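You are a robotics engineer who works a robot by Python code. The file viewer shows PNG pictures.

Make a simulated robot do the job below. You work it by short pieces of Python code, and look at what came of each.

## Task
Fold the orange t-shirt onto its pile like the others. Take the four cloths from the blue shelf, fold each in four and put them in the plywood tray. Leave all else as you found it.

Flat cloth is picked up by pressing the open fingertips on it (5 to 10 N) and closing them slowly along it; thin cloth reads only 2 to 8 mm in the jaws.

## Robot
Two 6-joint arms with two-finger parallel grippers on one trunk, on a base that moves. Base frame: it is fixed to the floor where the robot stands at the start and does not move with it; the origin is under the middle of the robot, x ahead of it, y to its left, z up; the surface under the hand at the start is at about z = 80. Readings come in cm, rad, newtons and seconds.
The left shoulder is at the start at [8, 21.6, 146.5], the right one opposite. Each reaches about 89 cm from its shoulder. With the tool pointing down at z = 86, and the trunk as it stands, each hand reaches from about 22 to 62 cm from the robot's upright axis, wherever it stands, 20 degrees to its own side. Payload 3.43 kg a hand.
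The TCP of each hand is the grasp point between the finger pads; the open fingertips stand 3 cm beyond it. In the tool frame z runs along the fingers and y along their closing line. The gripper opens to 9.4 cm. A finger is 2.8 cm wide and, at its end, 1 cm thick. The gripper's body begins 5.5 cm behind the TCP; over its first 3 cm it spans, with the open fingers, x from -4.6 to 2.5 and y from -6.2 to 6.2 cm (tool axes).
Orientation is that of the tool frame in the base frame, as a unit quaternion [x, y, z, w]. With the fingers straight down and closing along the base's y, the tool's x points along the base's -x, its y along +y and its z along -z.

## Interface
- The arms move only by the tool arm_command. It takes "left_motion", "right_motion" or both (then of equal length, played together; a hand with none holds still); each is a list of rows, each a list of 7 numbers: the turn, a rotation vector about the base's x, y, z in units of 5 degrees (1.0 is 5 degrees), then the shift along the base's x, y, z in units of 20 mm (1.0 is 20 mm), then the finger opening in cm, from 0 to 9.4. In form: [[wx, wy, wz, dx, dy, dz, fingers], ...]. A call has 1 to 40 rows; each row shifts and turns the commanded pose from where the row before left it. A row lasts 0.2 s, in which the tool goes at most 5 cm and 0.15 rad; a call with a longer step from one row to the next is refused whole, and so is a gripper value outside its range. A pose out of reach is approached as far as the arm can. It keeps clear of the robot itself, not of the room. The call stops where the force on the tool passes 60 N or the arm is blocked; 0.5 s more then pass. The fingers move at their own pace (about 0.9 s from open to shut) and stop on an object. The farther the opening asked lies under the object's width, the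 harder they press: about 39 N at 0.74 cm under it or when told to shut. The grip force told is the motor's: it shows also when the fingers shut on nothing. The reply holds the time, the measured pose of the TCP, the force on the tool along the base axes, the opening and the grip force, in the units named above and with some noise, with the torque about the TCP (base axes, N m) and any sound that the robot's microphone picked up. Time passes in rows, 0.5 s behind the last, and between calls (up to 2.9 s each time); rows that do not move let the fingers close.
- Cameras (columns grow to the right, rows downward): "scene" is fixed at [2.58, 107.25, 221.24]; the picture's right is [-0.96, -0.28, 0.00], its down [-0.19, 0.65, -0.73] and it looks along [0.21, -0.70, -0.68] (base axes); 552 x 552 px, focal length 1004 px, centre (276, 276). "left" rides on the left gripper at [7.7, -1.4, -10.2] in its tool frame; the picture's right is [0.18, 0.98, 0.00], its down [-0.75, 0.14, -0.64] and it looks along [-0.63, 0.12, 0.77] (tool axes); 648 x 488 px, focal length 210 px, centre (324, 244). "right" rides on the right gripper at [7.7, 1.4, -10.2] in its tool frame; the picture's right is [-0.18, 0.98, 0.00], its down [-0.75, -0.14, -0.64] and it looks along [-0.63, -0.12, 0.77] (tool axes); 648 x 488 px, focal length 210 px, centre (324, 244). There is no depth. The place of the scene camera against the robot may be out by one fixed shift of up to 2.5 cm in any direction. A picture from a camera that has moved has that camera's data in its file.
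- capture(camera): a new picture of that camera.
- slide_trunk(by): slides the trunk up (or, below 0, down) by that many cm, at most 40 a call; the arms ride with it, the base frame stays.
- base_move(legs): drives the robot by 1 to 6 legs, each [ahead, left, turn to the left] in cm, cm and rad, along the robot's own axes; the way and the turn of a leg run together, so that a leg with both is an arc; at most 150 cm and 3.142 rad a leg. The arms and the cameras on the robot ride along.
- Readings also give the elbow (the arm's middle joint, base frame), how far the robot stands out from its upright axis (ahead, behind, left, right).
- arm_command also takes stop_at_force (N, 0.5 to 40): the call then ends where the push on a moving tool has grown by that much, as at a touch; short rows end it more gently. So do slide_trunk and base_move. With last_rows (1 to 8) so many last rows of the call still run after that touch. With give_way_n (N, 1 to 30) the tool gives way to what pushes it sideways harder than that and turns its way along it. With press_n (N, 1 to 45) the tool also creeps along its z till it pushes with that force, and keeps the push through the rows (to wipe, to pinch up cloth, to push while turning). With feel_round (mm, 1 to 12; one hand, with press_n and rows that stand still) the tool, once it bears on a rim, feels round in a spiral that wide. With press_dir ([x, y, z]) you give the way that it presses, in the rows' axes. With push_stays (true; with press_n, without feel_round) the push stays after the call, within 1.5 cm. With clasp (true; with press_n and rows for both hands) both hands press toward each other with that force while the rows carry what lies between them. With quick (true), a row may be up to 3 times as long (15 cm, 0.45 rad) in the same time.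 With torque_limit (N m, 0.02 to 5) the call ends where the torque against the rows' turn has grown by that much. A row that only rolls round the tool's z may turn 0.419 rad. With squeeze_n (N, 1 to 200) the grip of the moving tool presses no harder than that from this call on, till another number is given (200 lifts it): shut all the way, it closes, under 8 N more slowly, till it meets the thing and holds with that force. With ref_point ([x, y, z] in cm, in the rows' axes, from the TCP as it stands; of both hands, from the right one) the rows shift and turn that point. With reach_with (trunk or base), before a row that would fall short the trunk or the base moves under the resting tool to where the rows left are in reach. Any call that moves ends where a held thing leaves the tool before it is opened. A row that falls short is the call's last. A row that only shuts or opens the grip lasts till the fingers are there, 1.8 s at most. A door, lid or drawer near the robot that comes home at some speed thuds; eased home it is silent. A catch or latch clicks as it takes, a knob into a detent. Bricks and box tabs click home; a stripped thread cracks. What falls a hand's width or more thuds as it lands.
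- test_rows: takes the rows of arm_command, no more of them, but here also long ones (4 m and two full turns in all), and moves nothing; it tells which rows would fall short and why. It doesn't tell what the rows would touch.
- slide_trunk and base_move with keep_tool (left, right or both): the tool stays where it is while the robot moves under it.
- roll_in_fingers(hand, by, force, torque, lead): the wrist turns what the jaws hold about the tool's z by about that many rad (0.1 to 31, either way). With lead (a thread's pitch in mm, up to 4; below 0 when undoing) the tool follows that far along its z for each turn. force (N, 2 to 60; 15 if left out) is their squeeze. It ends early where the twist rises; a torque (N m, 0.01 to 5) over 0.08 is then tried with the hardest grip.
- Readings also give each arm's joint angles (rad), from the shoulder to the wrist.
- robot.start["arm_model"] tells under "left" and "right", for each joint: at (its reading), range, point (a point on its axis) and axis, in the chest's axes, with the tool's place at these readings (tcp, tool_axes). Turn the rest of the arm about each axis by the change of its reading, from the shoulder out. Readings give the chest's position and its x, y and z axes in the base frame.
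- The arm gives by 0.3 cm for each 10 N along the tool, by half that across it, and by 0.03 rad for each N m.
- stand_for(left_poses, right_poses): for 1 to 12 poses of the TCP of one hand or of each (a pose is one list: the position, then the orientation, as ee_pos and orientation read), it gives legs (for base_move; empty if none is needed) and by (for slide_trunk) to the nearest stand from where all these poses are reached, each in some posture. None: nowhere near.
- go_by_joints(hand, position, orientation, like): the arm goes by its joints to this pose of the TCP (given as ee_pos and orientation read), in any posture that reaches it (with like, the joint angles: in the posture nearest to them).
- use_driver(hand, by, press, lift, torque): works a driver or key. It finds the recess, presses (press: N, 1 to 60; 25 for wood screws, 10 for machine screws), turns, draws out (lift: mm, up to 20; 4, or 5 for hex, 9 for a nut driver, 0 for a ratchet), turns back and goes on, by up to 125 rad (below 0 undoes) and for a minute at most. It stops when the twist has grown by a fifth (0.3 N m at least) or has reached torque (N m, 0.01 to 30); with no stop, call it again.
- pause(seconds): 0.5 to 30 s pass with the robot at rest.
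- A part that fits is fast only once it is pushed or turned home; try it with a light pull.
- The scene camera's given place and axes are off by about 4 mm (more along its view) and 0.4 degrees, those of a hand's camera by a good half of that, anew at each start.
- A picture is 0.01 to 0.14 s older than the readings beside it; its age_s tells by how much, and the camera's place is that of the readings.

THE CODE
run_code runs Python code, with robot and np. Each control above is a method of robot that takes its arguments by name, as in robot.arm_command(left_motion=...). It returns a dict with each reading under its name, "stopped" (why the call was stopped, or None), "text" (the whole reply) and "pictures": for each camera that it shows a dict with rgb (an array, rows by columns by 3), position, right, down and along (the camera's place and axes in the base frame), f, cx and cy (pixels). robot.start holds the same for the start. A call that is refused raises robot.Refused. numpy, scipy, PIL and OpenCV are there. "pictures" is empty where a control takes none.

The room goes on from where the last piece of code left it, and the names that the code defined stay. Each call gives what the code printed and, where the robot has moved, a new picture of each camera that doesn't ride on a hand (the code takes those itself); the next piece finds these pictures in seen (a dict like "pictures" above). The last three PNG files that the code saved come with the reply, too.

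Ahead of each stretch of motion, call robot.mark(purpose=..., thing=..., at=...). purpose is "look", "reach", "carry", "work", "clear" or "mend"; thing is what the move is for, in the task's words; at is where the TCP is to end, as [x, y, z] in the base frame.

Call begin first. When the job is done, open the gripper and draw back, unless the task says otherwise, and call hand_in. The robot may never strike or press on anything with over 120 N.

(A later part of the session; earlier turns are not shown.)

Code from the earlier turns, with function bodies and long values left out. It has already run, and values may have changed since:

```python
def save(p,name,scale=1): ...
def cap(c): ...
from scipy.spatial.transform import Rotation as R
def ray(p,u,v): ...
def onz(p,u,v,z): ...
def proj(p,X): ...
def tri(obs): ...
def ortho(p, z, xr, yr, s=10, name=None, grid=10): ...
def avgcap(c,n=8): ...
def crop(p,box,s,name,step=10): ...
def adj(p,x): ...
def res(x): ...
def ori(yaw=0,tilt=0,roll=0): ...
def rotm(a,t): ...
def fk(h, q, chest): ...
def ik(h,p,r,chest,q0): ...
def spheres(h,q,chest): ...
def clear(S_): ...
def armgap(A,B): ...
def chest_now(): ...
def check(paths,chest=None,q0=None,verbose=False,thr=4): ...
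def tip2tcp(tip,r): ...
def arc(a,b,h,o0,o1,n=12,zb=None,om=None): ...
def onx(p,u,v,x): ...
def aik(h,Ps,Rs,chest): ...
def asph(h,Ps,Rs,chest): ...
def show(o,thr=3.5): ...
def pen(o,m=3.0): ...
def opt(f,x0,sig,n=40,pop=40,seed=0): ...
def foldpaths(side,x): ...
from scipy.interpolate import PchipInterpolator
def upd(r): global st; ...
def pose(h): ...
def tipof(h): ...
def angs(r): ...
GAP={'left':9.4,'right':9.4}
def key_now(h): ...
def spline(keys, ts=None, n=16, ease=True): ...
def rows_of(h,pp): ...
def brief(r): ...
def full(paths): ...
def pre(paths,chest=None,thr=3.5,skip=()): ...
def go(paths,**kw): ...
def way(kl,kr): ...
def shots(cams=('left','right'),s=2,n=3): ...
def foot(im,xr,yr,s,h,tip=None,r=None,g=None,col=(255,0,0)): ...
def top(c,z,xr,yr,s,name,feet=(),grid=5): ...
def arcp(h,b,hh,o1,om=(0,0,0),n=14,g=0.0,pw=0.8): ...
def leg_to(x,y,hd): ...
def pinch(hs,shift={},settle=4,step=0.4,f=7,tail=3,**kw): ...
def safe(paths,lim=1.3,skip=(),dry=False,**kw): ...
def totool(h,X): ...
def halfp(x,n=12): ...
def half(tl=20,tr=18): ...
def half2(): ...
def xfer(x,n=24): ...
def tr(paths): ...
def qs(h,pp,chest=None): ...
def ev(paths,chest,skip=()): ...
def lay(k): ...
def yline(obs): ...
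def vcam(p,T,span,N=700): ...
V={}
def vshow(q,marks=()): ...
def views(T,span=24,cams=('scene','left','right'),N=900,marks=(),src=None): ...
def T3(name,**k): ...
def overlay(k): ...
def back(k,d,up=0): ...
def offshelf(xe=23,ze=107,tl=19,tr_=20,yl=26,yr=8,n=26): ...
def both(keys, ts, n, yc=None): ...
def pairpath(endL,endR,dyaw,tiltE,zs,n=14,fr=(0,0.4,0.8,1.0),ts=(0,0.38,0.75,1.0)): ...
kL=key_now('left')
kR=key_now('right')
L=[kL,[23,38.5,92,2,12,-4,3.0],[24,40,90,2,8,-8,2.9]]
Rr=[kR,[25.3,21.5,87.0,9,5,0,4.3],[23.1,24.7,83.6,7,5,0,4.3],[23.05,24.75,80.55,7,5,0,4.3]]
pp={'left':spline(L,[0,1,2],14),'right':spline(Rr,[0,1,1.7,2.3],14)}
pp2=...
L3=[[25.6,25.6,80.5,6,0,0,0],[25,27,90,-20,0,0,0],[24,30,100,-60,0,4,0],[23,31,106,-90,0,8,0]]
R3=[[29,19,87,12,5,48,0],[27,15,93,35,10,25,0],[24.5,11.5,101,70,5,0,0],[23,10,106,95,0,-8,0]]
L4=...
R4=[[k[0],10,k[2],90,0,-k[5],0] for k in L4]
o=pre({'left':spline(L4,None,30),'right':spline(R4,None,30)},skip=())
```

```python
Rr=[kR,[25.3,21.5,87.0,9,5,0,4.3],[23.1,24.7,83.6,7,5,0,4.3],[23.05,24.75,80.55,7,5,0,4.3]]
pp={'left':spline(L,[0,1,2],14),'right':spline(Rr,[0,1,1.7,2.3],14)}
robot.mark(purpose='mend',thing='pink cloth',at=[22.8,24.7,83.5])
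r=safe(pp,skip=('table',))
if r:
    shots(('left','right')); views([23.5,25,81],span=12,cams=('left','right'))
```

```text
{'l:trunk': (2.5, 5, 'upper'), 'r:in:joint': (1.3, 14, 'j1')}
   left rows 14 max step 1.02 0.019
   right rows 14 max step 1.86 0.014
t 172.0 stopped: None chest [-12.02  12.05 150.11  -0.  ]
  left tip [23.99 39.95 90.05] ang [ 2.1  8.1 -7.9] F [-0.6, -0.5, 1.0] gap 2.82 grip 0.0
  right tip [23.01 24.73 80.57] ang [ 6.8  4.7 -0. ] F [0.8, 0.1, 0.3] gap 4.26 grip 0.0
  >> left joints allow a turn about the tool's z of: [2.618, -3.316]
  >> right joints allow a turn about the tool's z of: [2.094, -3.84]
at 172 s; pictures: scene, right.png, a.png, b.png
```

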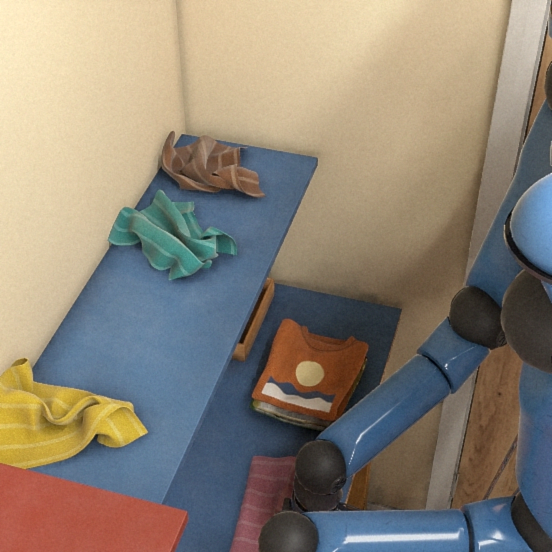

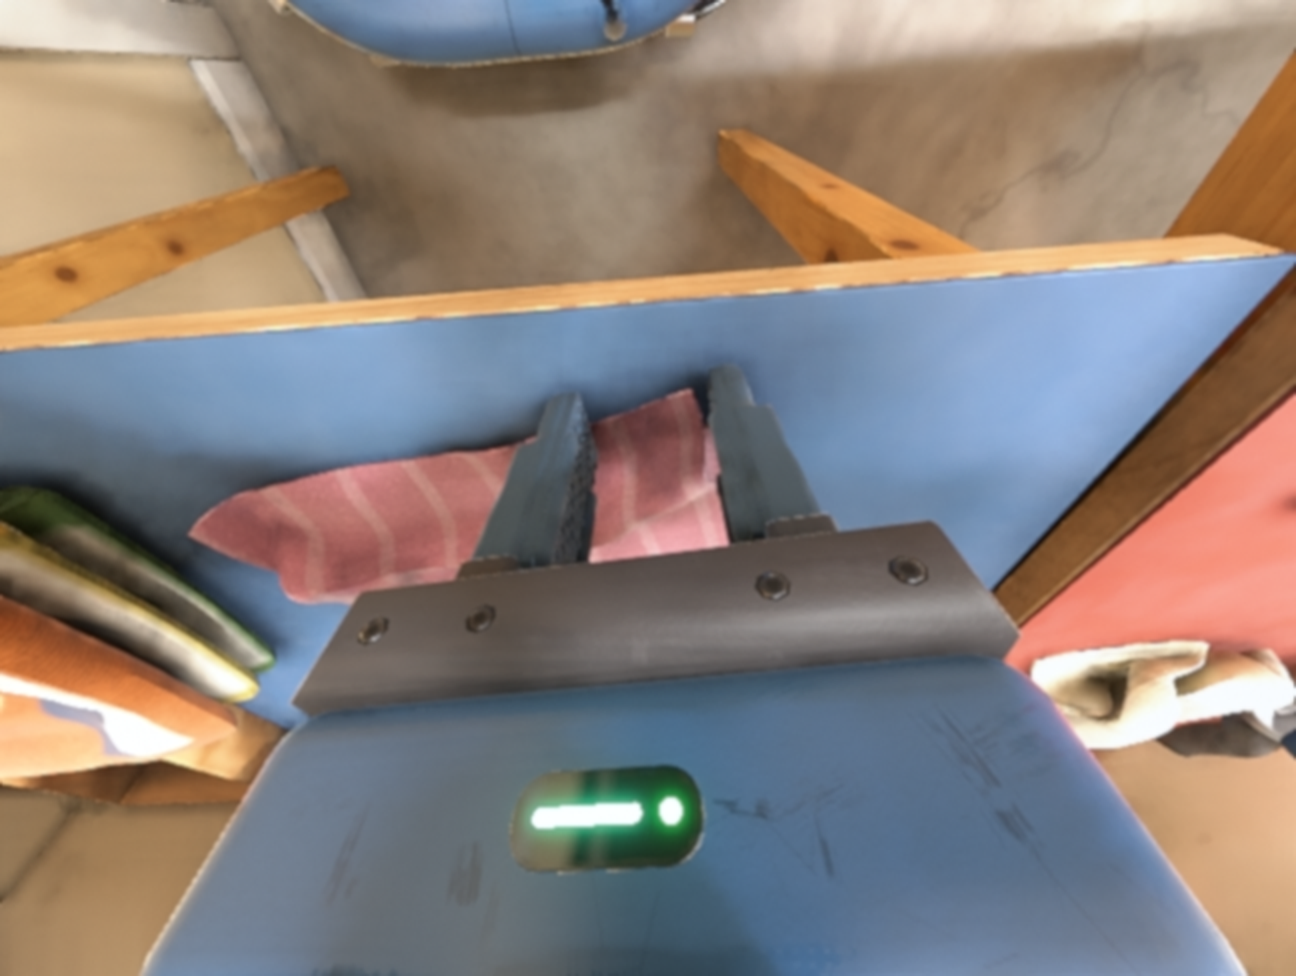

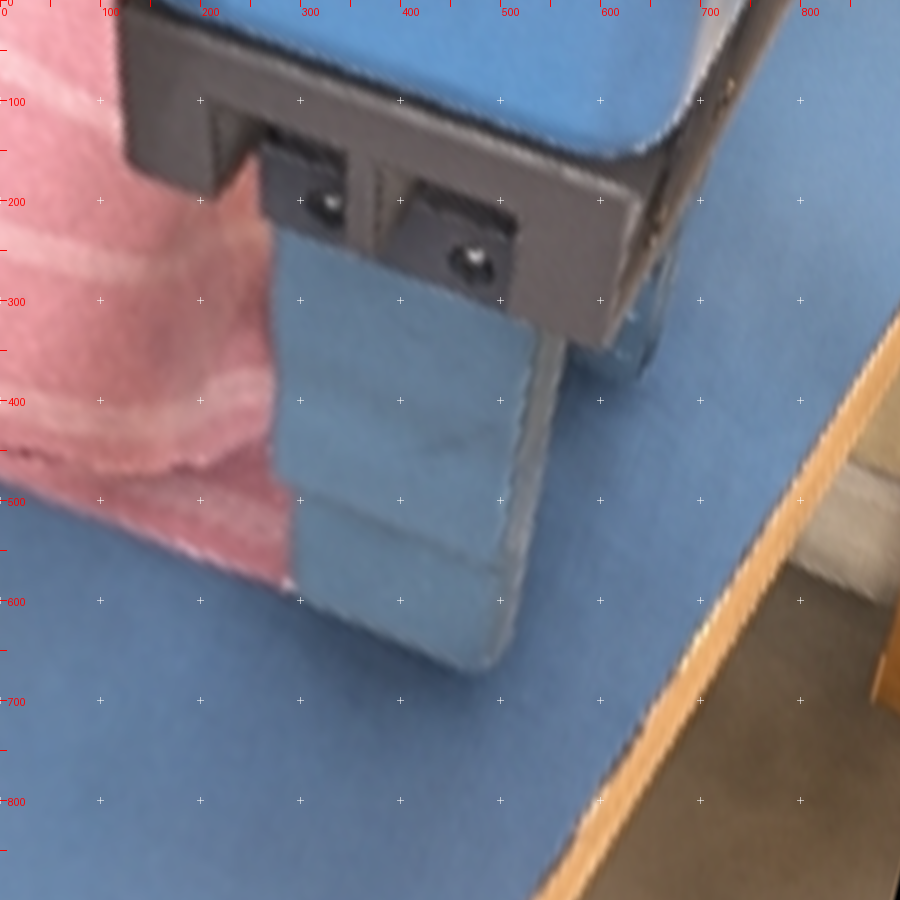

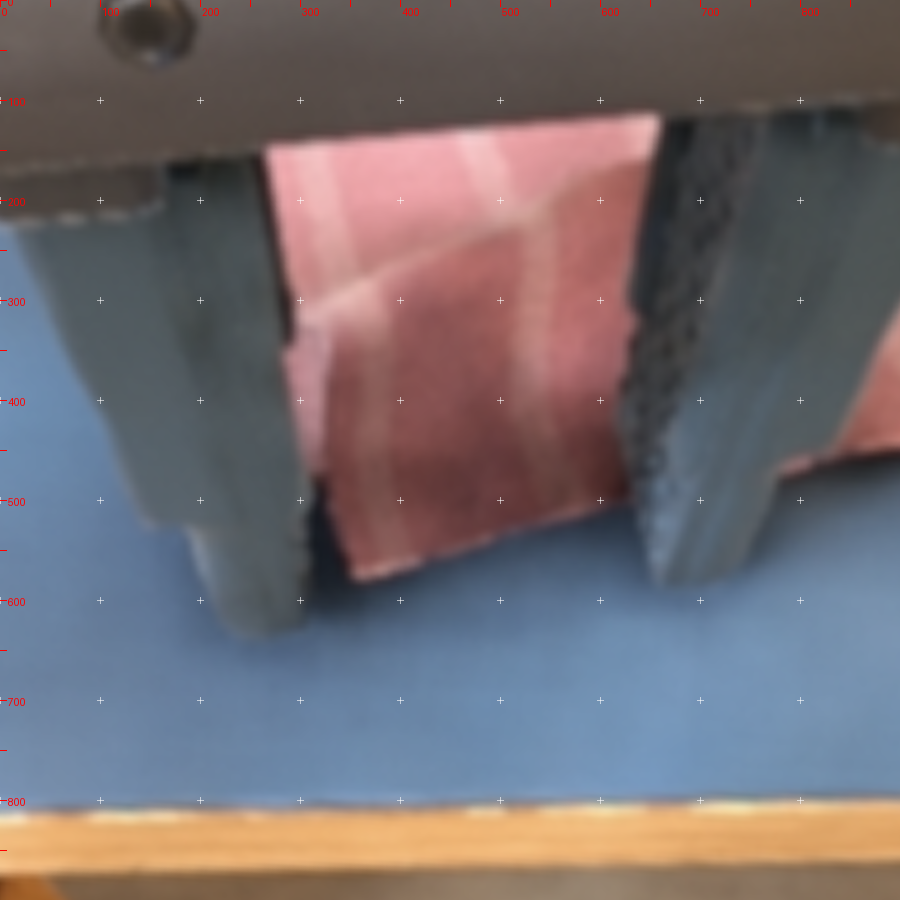

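```python
def shut(h,shift=(0,0,0),step=0.6,tail=3):
    g0=GAP[h]; n=max(1,int(np.floor((g0-0.8)/step))); gs=list(np.linspace(g0,0.8,n+1)[1:])+[0.0]
    sh=np.array(shift,float)/(n+1)/2
    rows=[[0,0,0,*sh,float(g)] for g in gs]+[[0]*7]*tail
    GAP[h]=0.0
    r=upd(robot.arm_command(**{h+'_motion':rows})); brief(r); return r
r=shut('right',(0.3,-0.3,-0.05))
shots(('left','right')); views([23.5,25,81],span=12,cams=('left','right'))
```

```text
t 174.9 stopped: None chest [-12.03  12.05 150.11  -0.  ]
  left tip [23.98 39.95 90.05] ang [ 2.1  8.1 -7.9] F [-0.6, -0.5, 1.0] gap 2.82 grip 0.1
  right tip [23.24 24.52 80.54] ang [ 6.8  4.7 -0. ] F [0.8, 0.0, 1.0] gap 0.18 grip 38.5
  >> right joints allow a turn about the tool's z of: [2.094, -3.84]
at 175 s; pictures: scene, right.png, a.png, b.png
```

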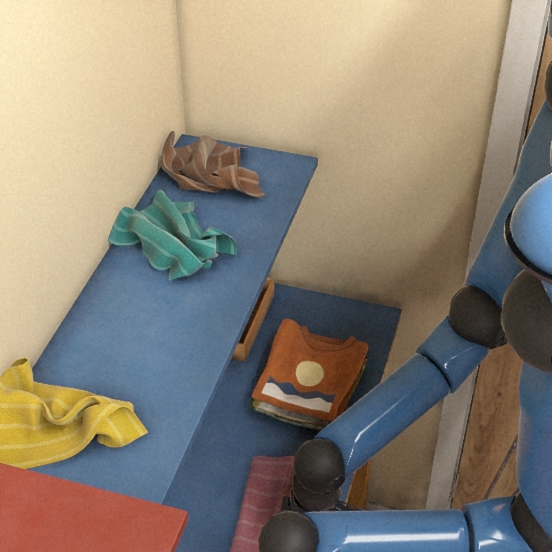

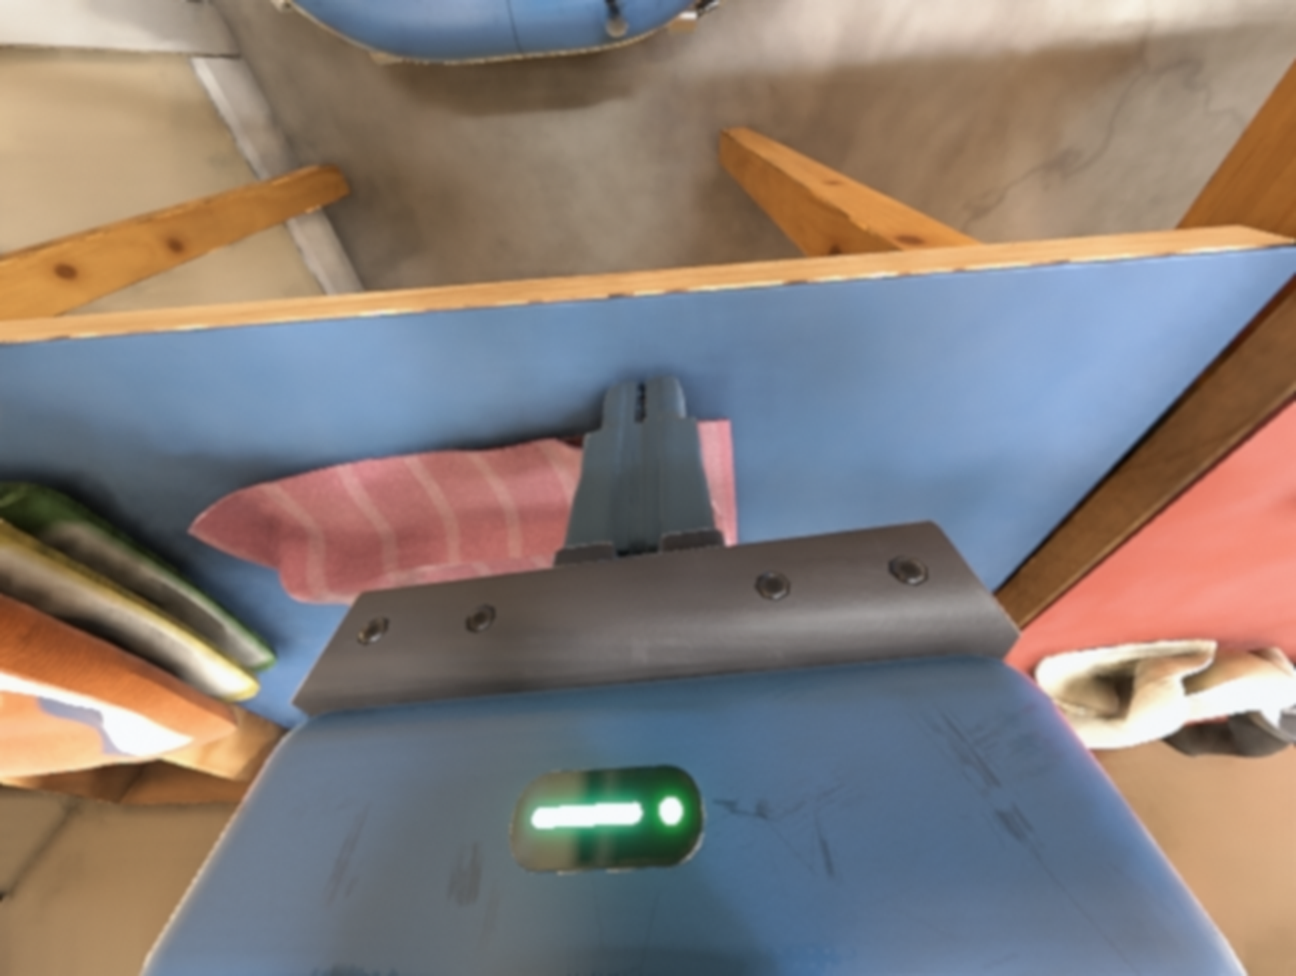

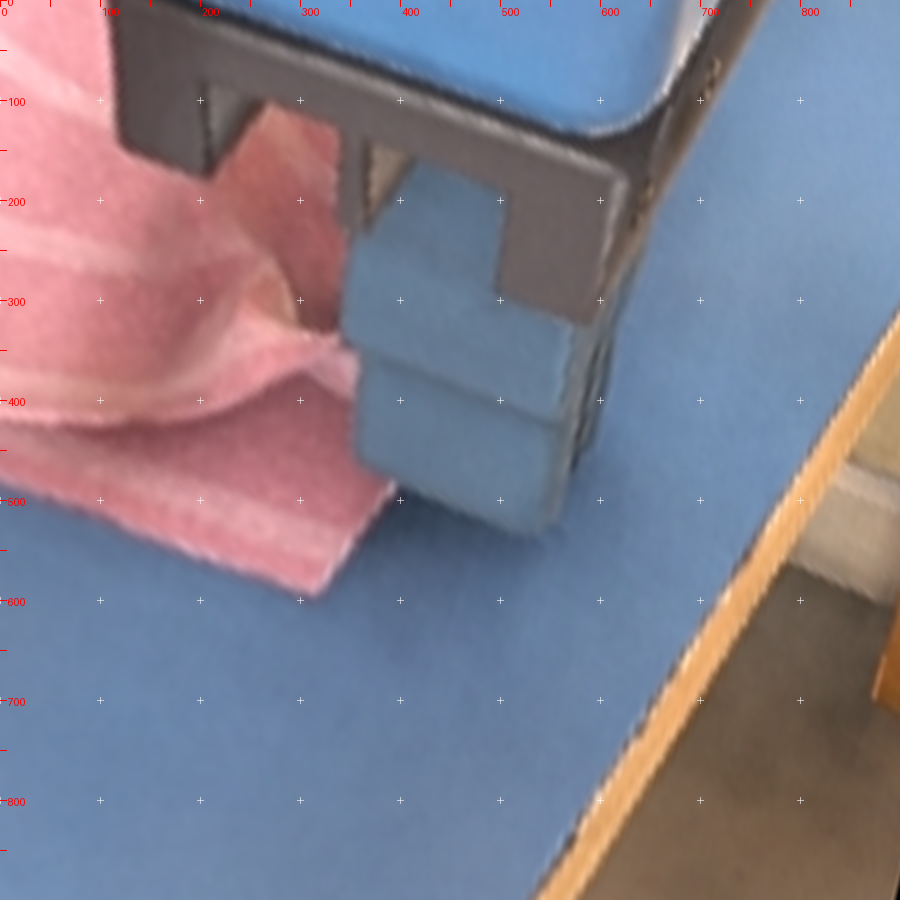

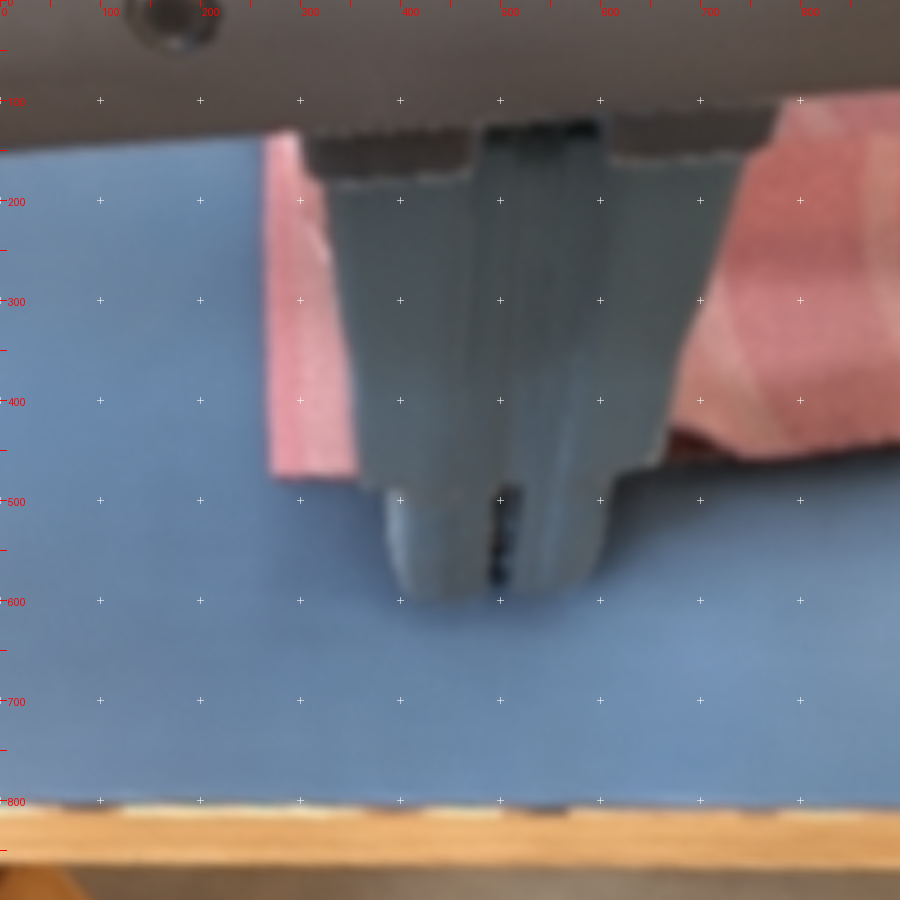

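```python
kL=key_now('left'); kR=key_now('right')
pp={'left':spline([kL,[24.6,35,88,4,4,-3,2.8],[25.3,27.5,85.2,6,1,0,2.8],[25.4,25.5,82.6,6,0,0,2.8]],[0,1,2,2.6],14),
     'right':spline([kR,[26,21.8,85,12,5,26,0],[29,19.3,86.3,16,5,44,0],[29.3,19,86.5,17,5,46,0]],[0,1,2,2.6],14)}
robot.mark(purpose='mend',thing='pink cloth',at=[25.4,25.5,85.6])
r=safe(pp,skip=('table',))
if r:
    shots(('left','right')); top('left',80.2,(18,36),(16,34),45,'a.png',feet=['left'],grid=2); top('right',80.2,(18,36),(16,34),45,'b.png',feet=['left'],grid=2)
```

```text
{'r:in:joint': (1.4, 0, 'j1')}
   left rows 14 max step 2.24 0.025
   right rows 14 max step 1.37 0.099
t 178.2 stopped: None chest [-12.04  12.04 150.11  -0.  ]
  left tip [25.39 25.46 82.58] ang [ 5.8  0.1 -0.1] F [-0.4, 1.5, 0.1] gap 2.82 grip 0.0
  right tip [29.31 18.92 86.57] ang [16.9  5.2 45.9] F [-2.6, -3.1, 0.4] gap 0.18 grip 38.6
  >> left joints allow a turn about the tool's z of: [3.316, -2.618]
  >> right joints allow a turn about the tool's z of: [3.142, -2.618]
at 178 s; pictures: scene, right.png, a.png, b.png
```

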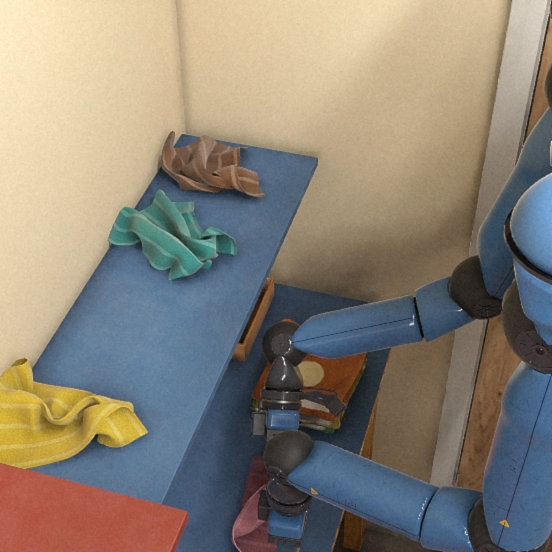

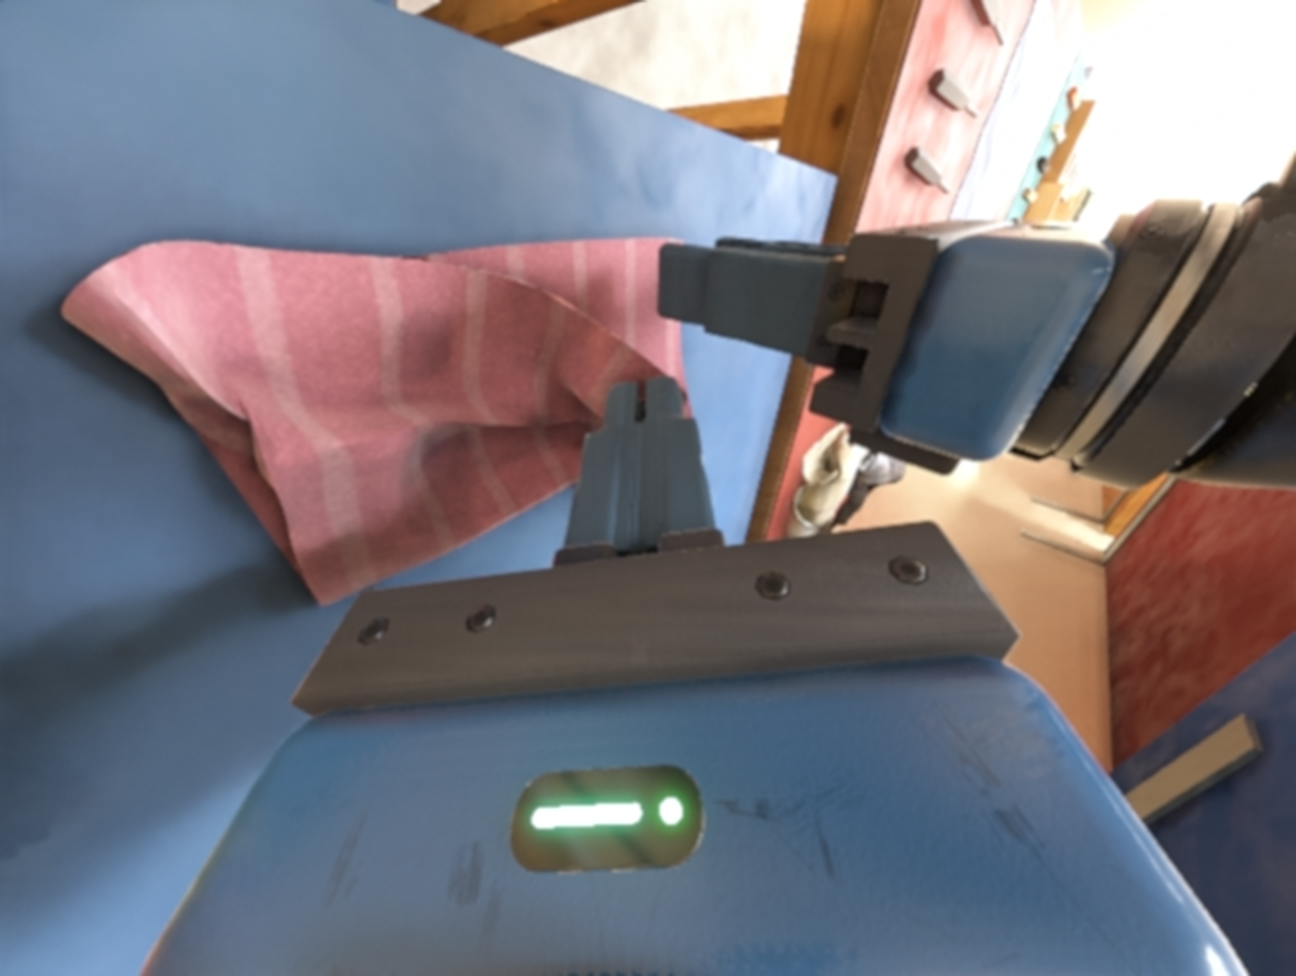

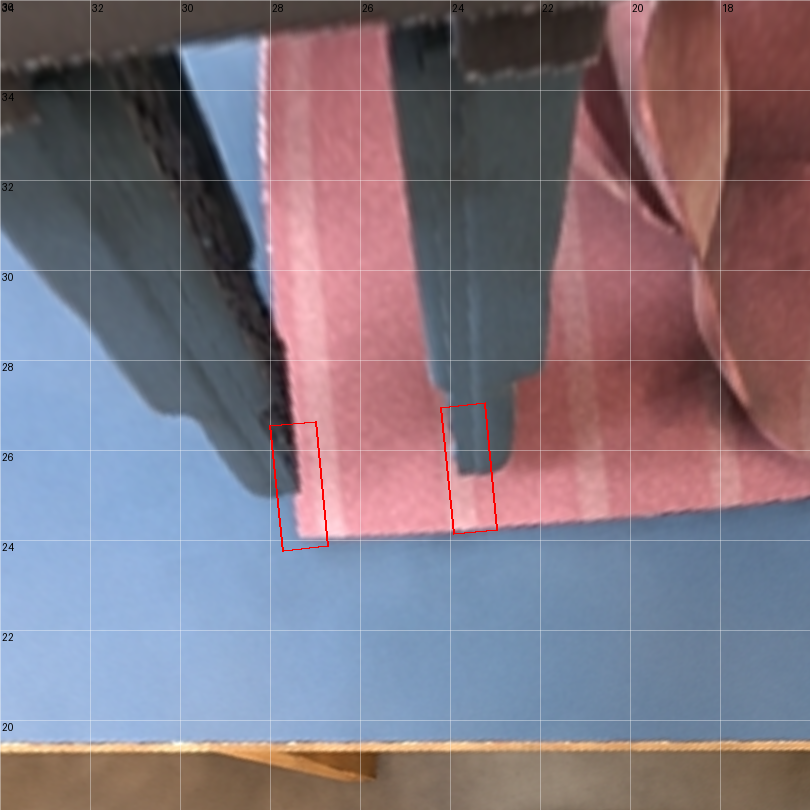

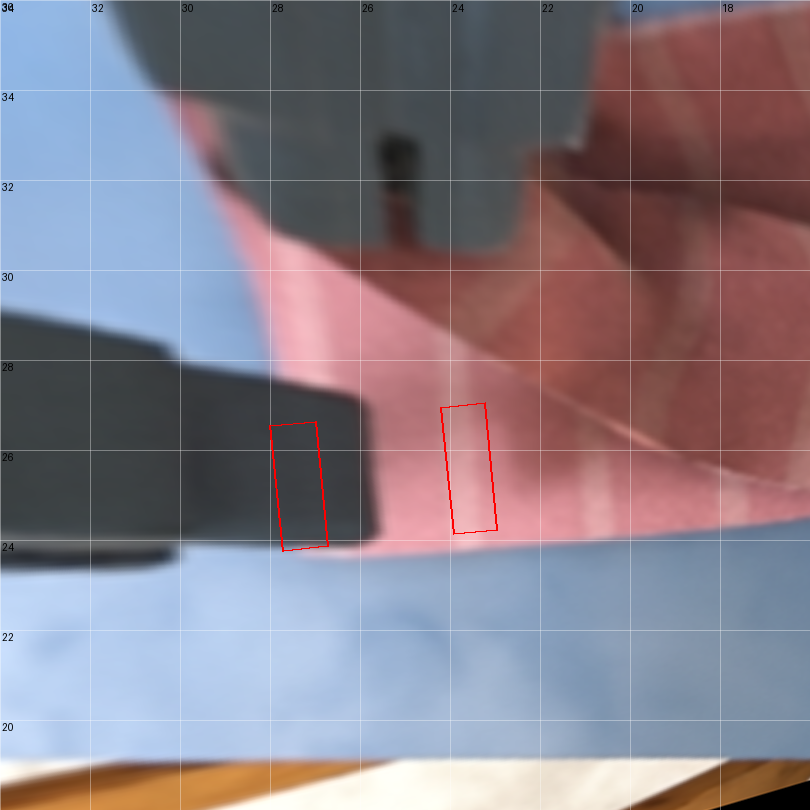

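```python
kL=key_now('left')
r=safe({'left':spline([kL,[25.35,25.3,80.4,6,0,0,2.8]],None,3)},skip=('table',))
r=pinch(['left'],settle=4,f=7,press_dir=[0,0,-1])
shots(('left','right')); views([25.5,25,81],span=12,cams=('left','right'))
```

```text
{}
   left rows 3 max step 0.93 0.002
t 179.3 stopped: None chest [-12.02  12.04 150.11  -0.  ]
  left tip [25.37 25.36 80.38] ang [ 5.8  0.1 -0.2] F [-0.5, 0.8, 1.9] gap 2.82 grip 0.0
  right tip [29.34 18.92 86.54] ang [16.9  5.2 45.9] F [-2.4, -3.1, 0.6] gap 0.18 grip 38.5
  >> left joints allow a turn about the tool's z of: [3.316, -2.618]
t 188.1 stopped: None chest [-12.07  12.04 150.12  -0.  ]
  left tip [25.42 25.31 80.16] ang [ 5.8 -0.1 -0.2] F [-0.1, 2.7, 6.8] gap 0.0 grip 11.5
  right tip [29.31 18.93 86.55] ang [16.9  5.2 45.9] F [-2.4, -3.3, 0.6] gap 0.18 grip 39.0
  >> left joints allow a turn about the tool's z of: [3.316, -2.618]
at 188 s; pictures: scene, right.png, a.png, b.png
```

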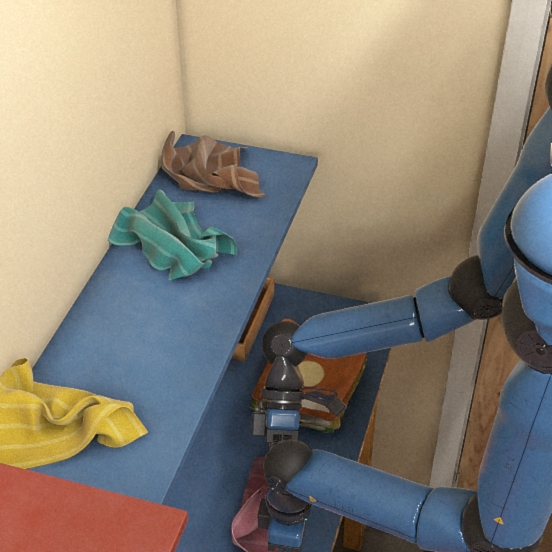

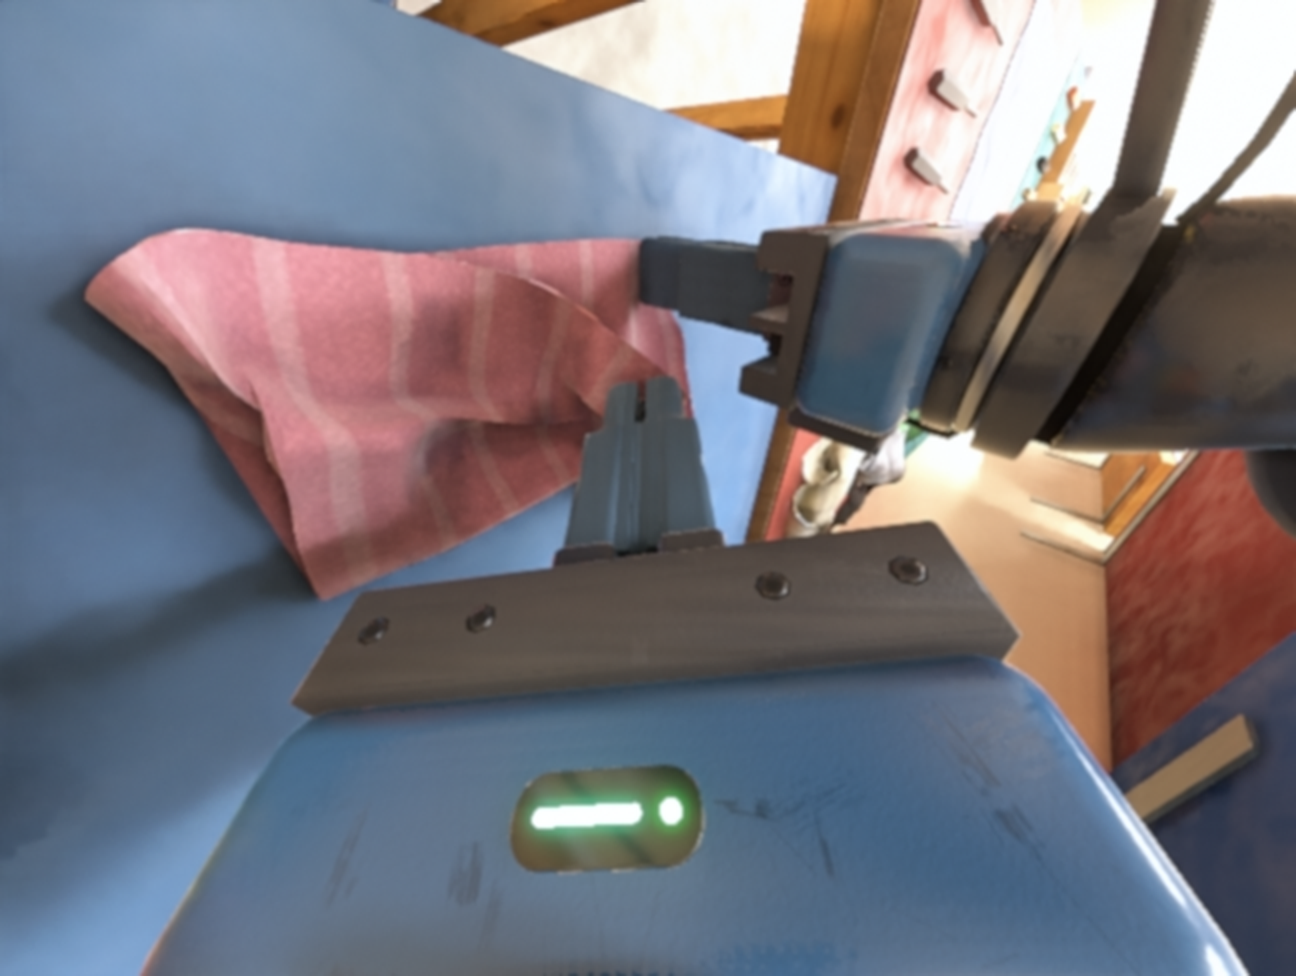

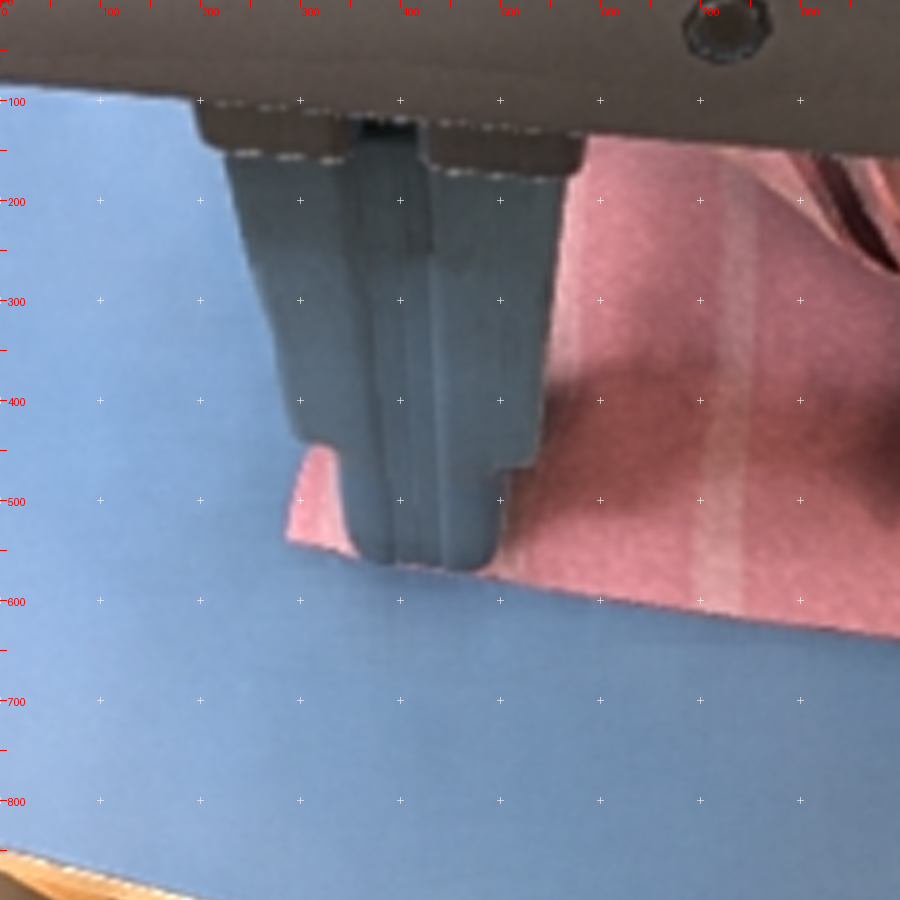

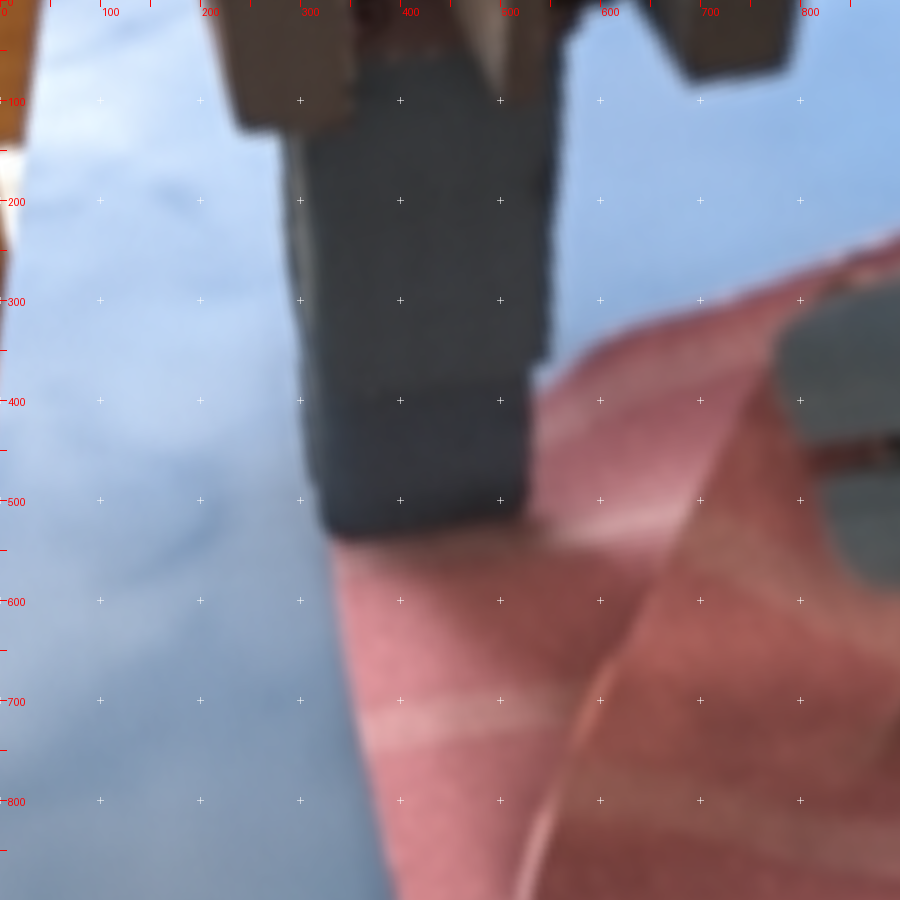

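```python
kL=key_now('left'); kR=key_now('right')
L=[kL,[25.4,26.5,84,0,3,0,1.5],[26,32,89,-45,20,0,4],[28,35,92,-90,45,5,5]]
Rr=[kR,[29.3,18.6,88.5,19,6,43,0],[29,15,101,55,8,8,0],[29,13,112.5,90,0,-28,0]]
pp={'left':spline(L,[0,0.6,1.6,2.8],20),'right':spline(Rr,[0,0.6,1.6,2.8],20)}
safe(pp,dry=True,skip=('table',))
o=pre({'left':spline([L[-1],[30,19,90,-90,55,5,5]],None,8),'right':spline([Rr[-1],Rr[-1]],None,8)})
```

```text
{'r:joint': (0.1, 15, 'j6'), 'r:shelf': (0.3, 8, 'ball')}
   left rows 20 max step 1.62 0.185
   right rows 20 max step 2.91 0.187
NOT RUN {'r:joint': (np.float64(0.05422267333250019), np.int64(15), 'j6'), 'r:shelf': (np.float64(0.280072695309336), np.int64(8), 'ball')}
{'r:joint': (1.2, 0, 'j6')}
   left rows 8 max step 2.58 0.028
   right rows 8 max step 0.0 0.0
at 188 s; pictures: scene
```

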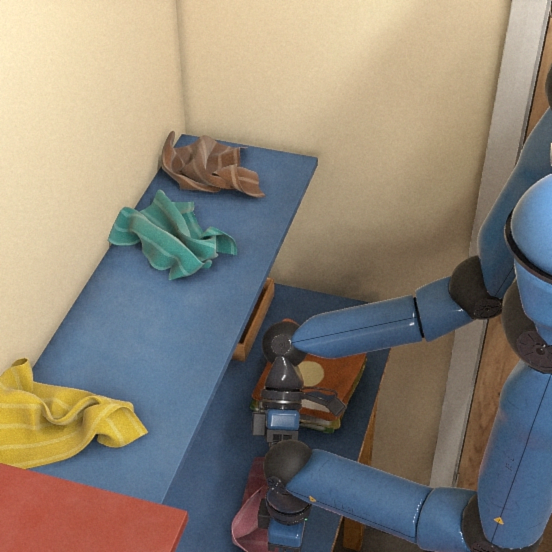

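```python
from scipy.spatial.transform import RotationSpline
def qspline(keys,ts=None,n=16,ease=True):
    K=np.array(keys,float); ts=np.linspace(0,1,len(K)) if ts is None else np.array(ts,float)
    s=np.linspace(0,1,n+1)
    if ease: s=0.45*s+0.55*(1-np.cos(np.pi*s))/2
    t=s*ts[-1]
    Vv=PchipInterpolator(ts,K[:,[0,1,2,6]])(t) if len(K)>2 else K[0,[0,1,2,6]]+(K[1]-K[0])[[0,1,2,6]]*s[:,None]
    Rs=[ori(*k[3:6]) for k in K]; Q=np.array([r.as_quat() for r in Rs])
    for i in range(1,len(Q)):
        if Q[i]@Q[i-1]<0: Q[i]*=-1
    Qi=PchipInterpolator(ts,Q)(t) if len(K)>2 else Q[0]+(Q[1]-Q[0])*s[:,None]
    return [(tip2tcp(v[:3],R.from_quat(q)),R.from_quat(q),float(np.clip(v[3],0,9.4))) for v,q in zip(Vv,Qi)]
L=[kL,[25.3,26.8,84.5,-12,4,0,1.5],[26,32,89,-52,22,3,4],[28,35,92,-90,45,5,5]]
Rr=[kR,[29,18.4,90,27,14,32,0],[29,15,101,58,16,-6,0],[30,13,111,90,3,-30,0]]
pp={'left':qspline(L,[0,0.7,1.7,2.8],20),'right':qspline(Rr,[0,0.7,1.7,2.8],20)}
robot.mark(purpose='mend',thing='pink cloth',at=[28.5,13,113.6])
r=safe(pp,skip=('table',))
if r: shots(('scene','left','right'))
```

```text
{'r:shelf': (3.4, 6, 'ball')}
   left rows 20 max step 1.49 0.154
   right rows 20 max step 2.42 0.149
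Traceback (most recent call last):
  File "code88", line 18, in <module>
    r=safe(pp,skip=('table',))
  File "code29", line 9, in safe
    return go(paths,**kw)
  File "code11", line 49, in go
    r=upd(robot.arm_command(**a,**kw))
          ~~~~~~~~~~~~~~~~~^^^^^^^^^^
Refused: row 10 steps farther than a row can; nothing moved
at 188 s; pictures: scene
```

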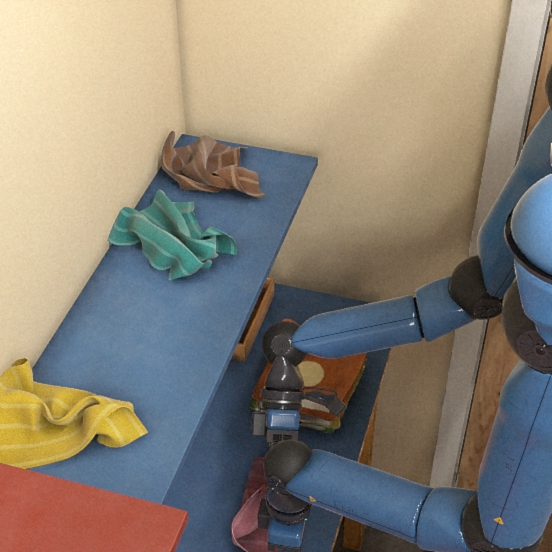

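```python
print(GAP)
GAP['left']=0.0; GAP['right']=0.0
pp={'left':qspline(L,[0,0.7,1.7,2.8],22),'right':qspline(Rr,[0,0.7,1.7,2.8],22)}
r=safe(pp,skip=('table',))
if r: shots(('scene','left','right'))
```

```text
{'left': 0.0, 'right': 0.0}
{'r:shelf': (3.4, 6, 'ball')}
   left rows 22 max step 1.35 0.14
   right rows 22 max step 2.2 0.135
t 192.9 stopped: None chest [-11.99  12.08 150.11  -0.  ]
  left tip [27.93 35.08 91.73] ang [-89.8  44.9   5. ] F [-1.3, 0.7, 0.3] gap 4.89 grip 0.0
  right tip [ 30.06  13.01 110.98] ang [ 90.    2.8 -29.7] F [2.2, -1.2, -3.6] gap 0.18 grip 39.0
  >> left joints allow a turn about the tool's z of: [0.873, -4.887]
  >> right joints allow a turn about the tool's z of: [3.84, -1.92]
at 194 s; pictures: scene, scene.png, left.png, right.png
```

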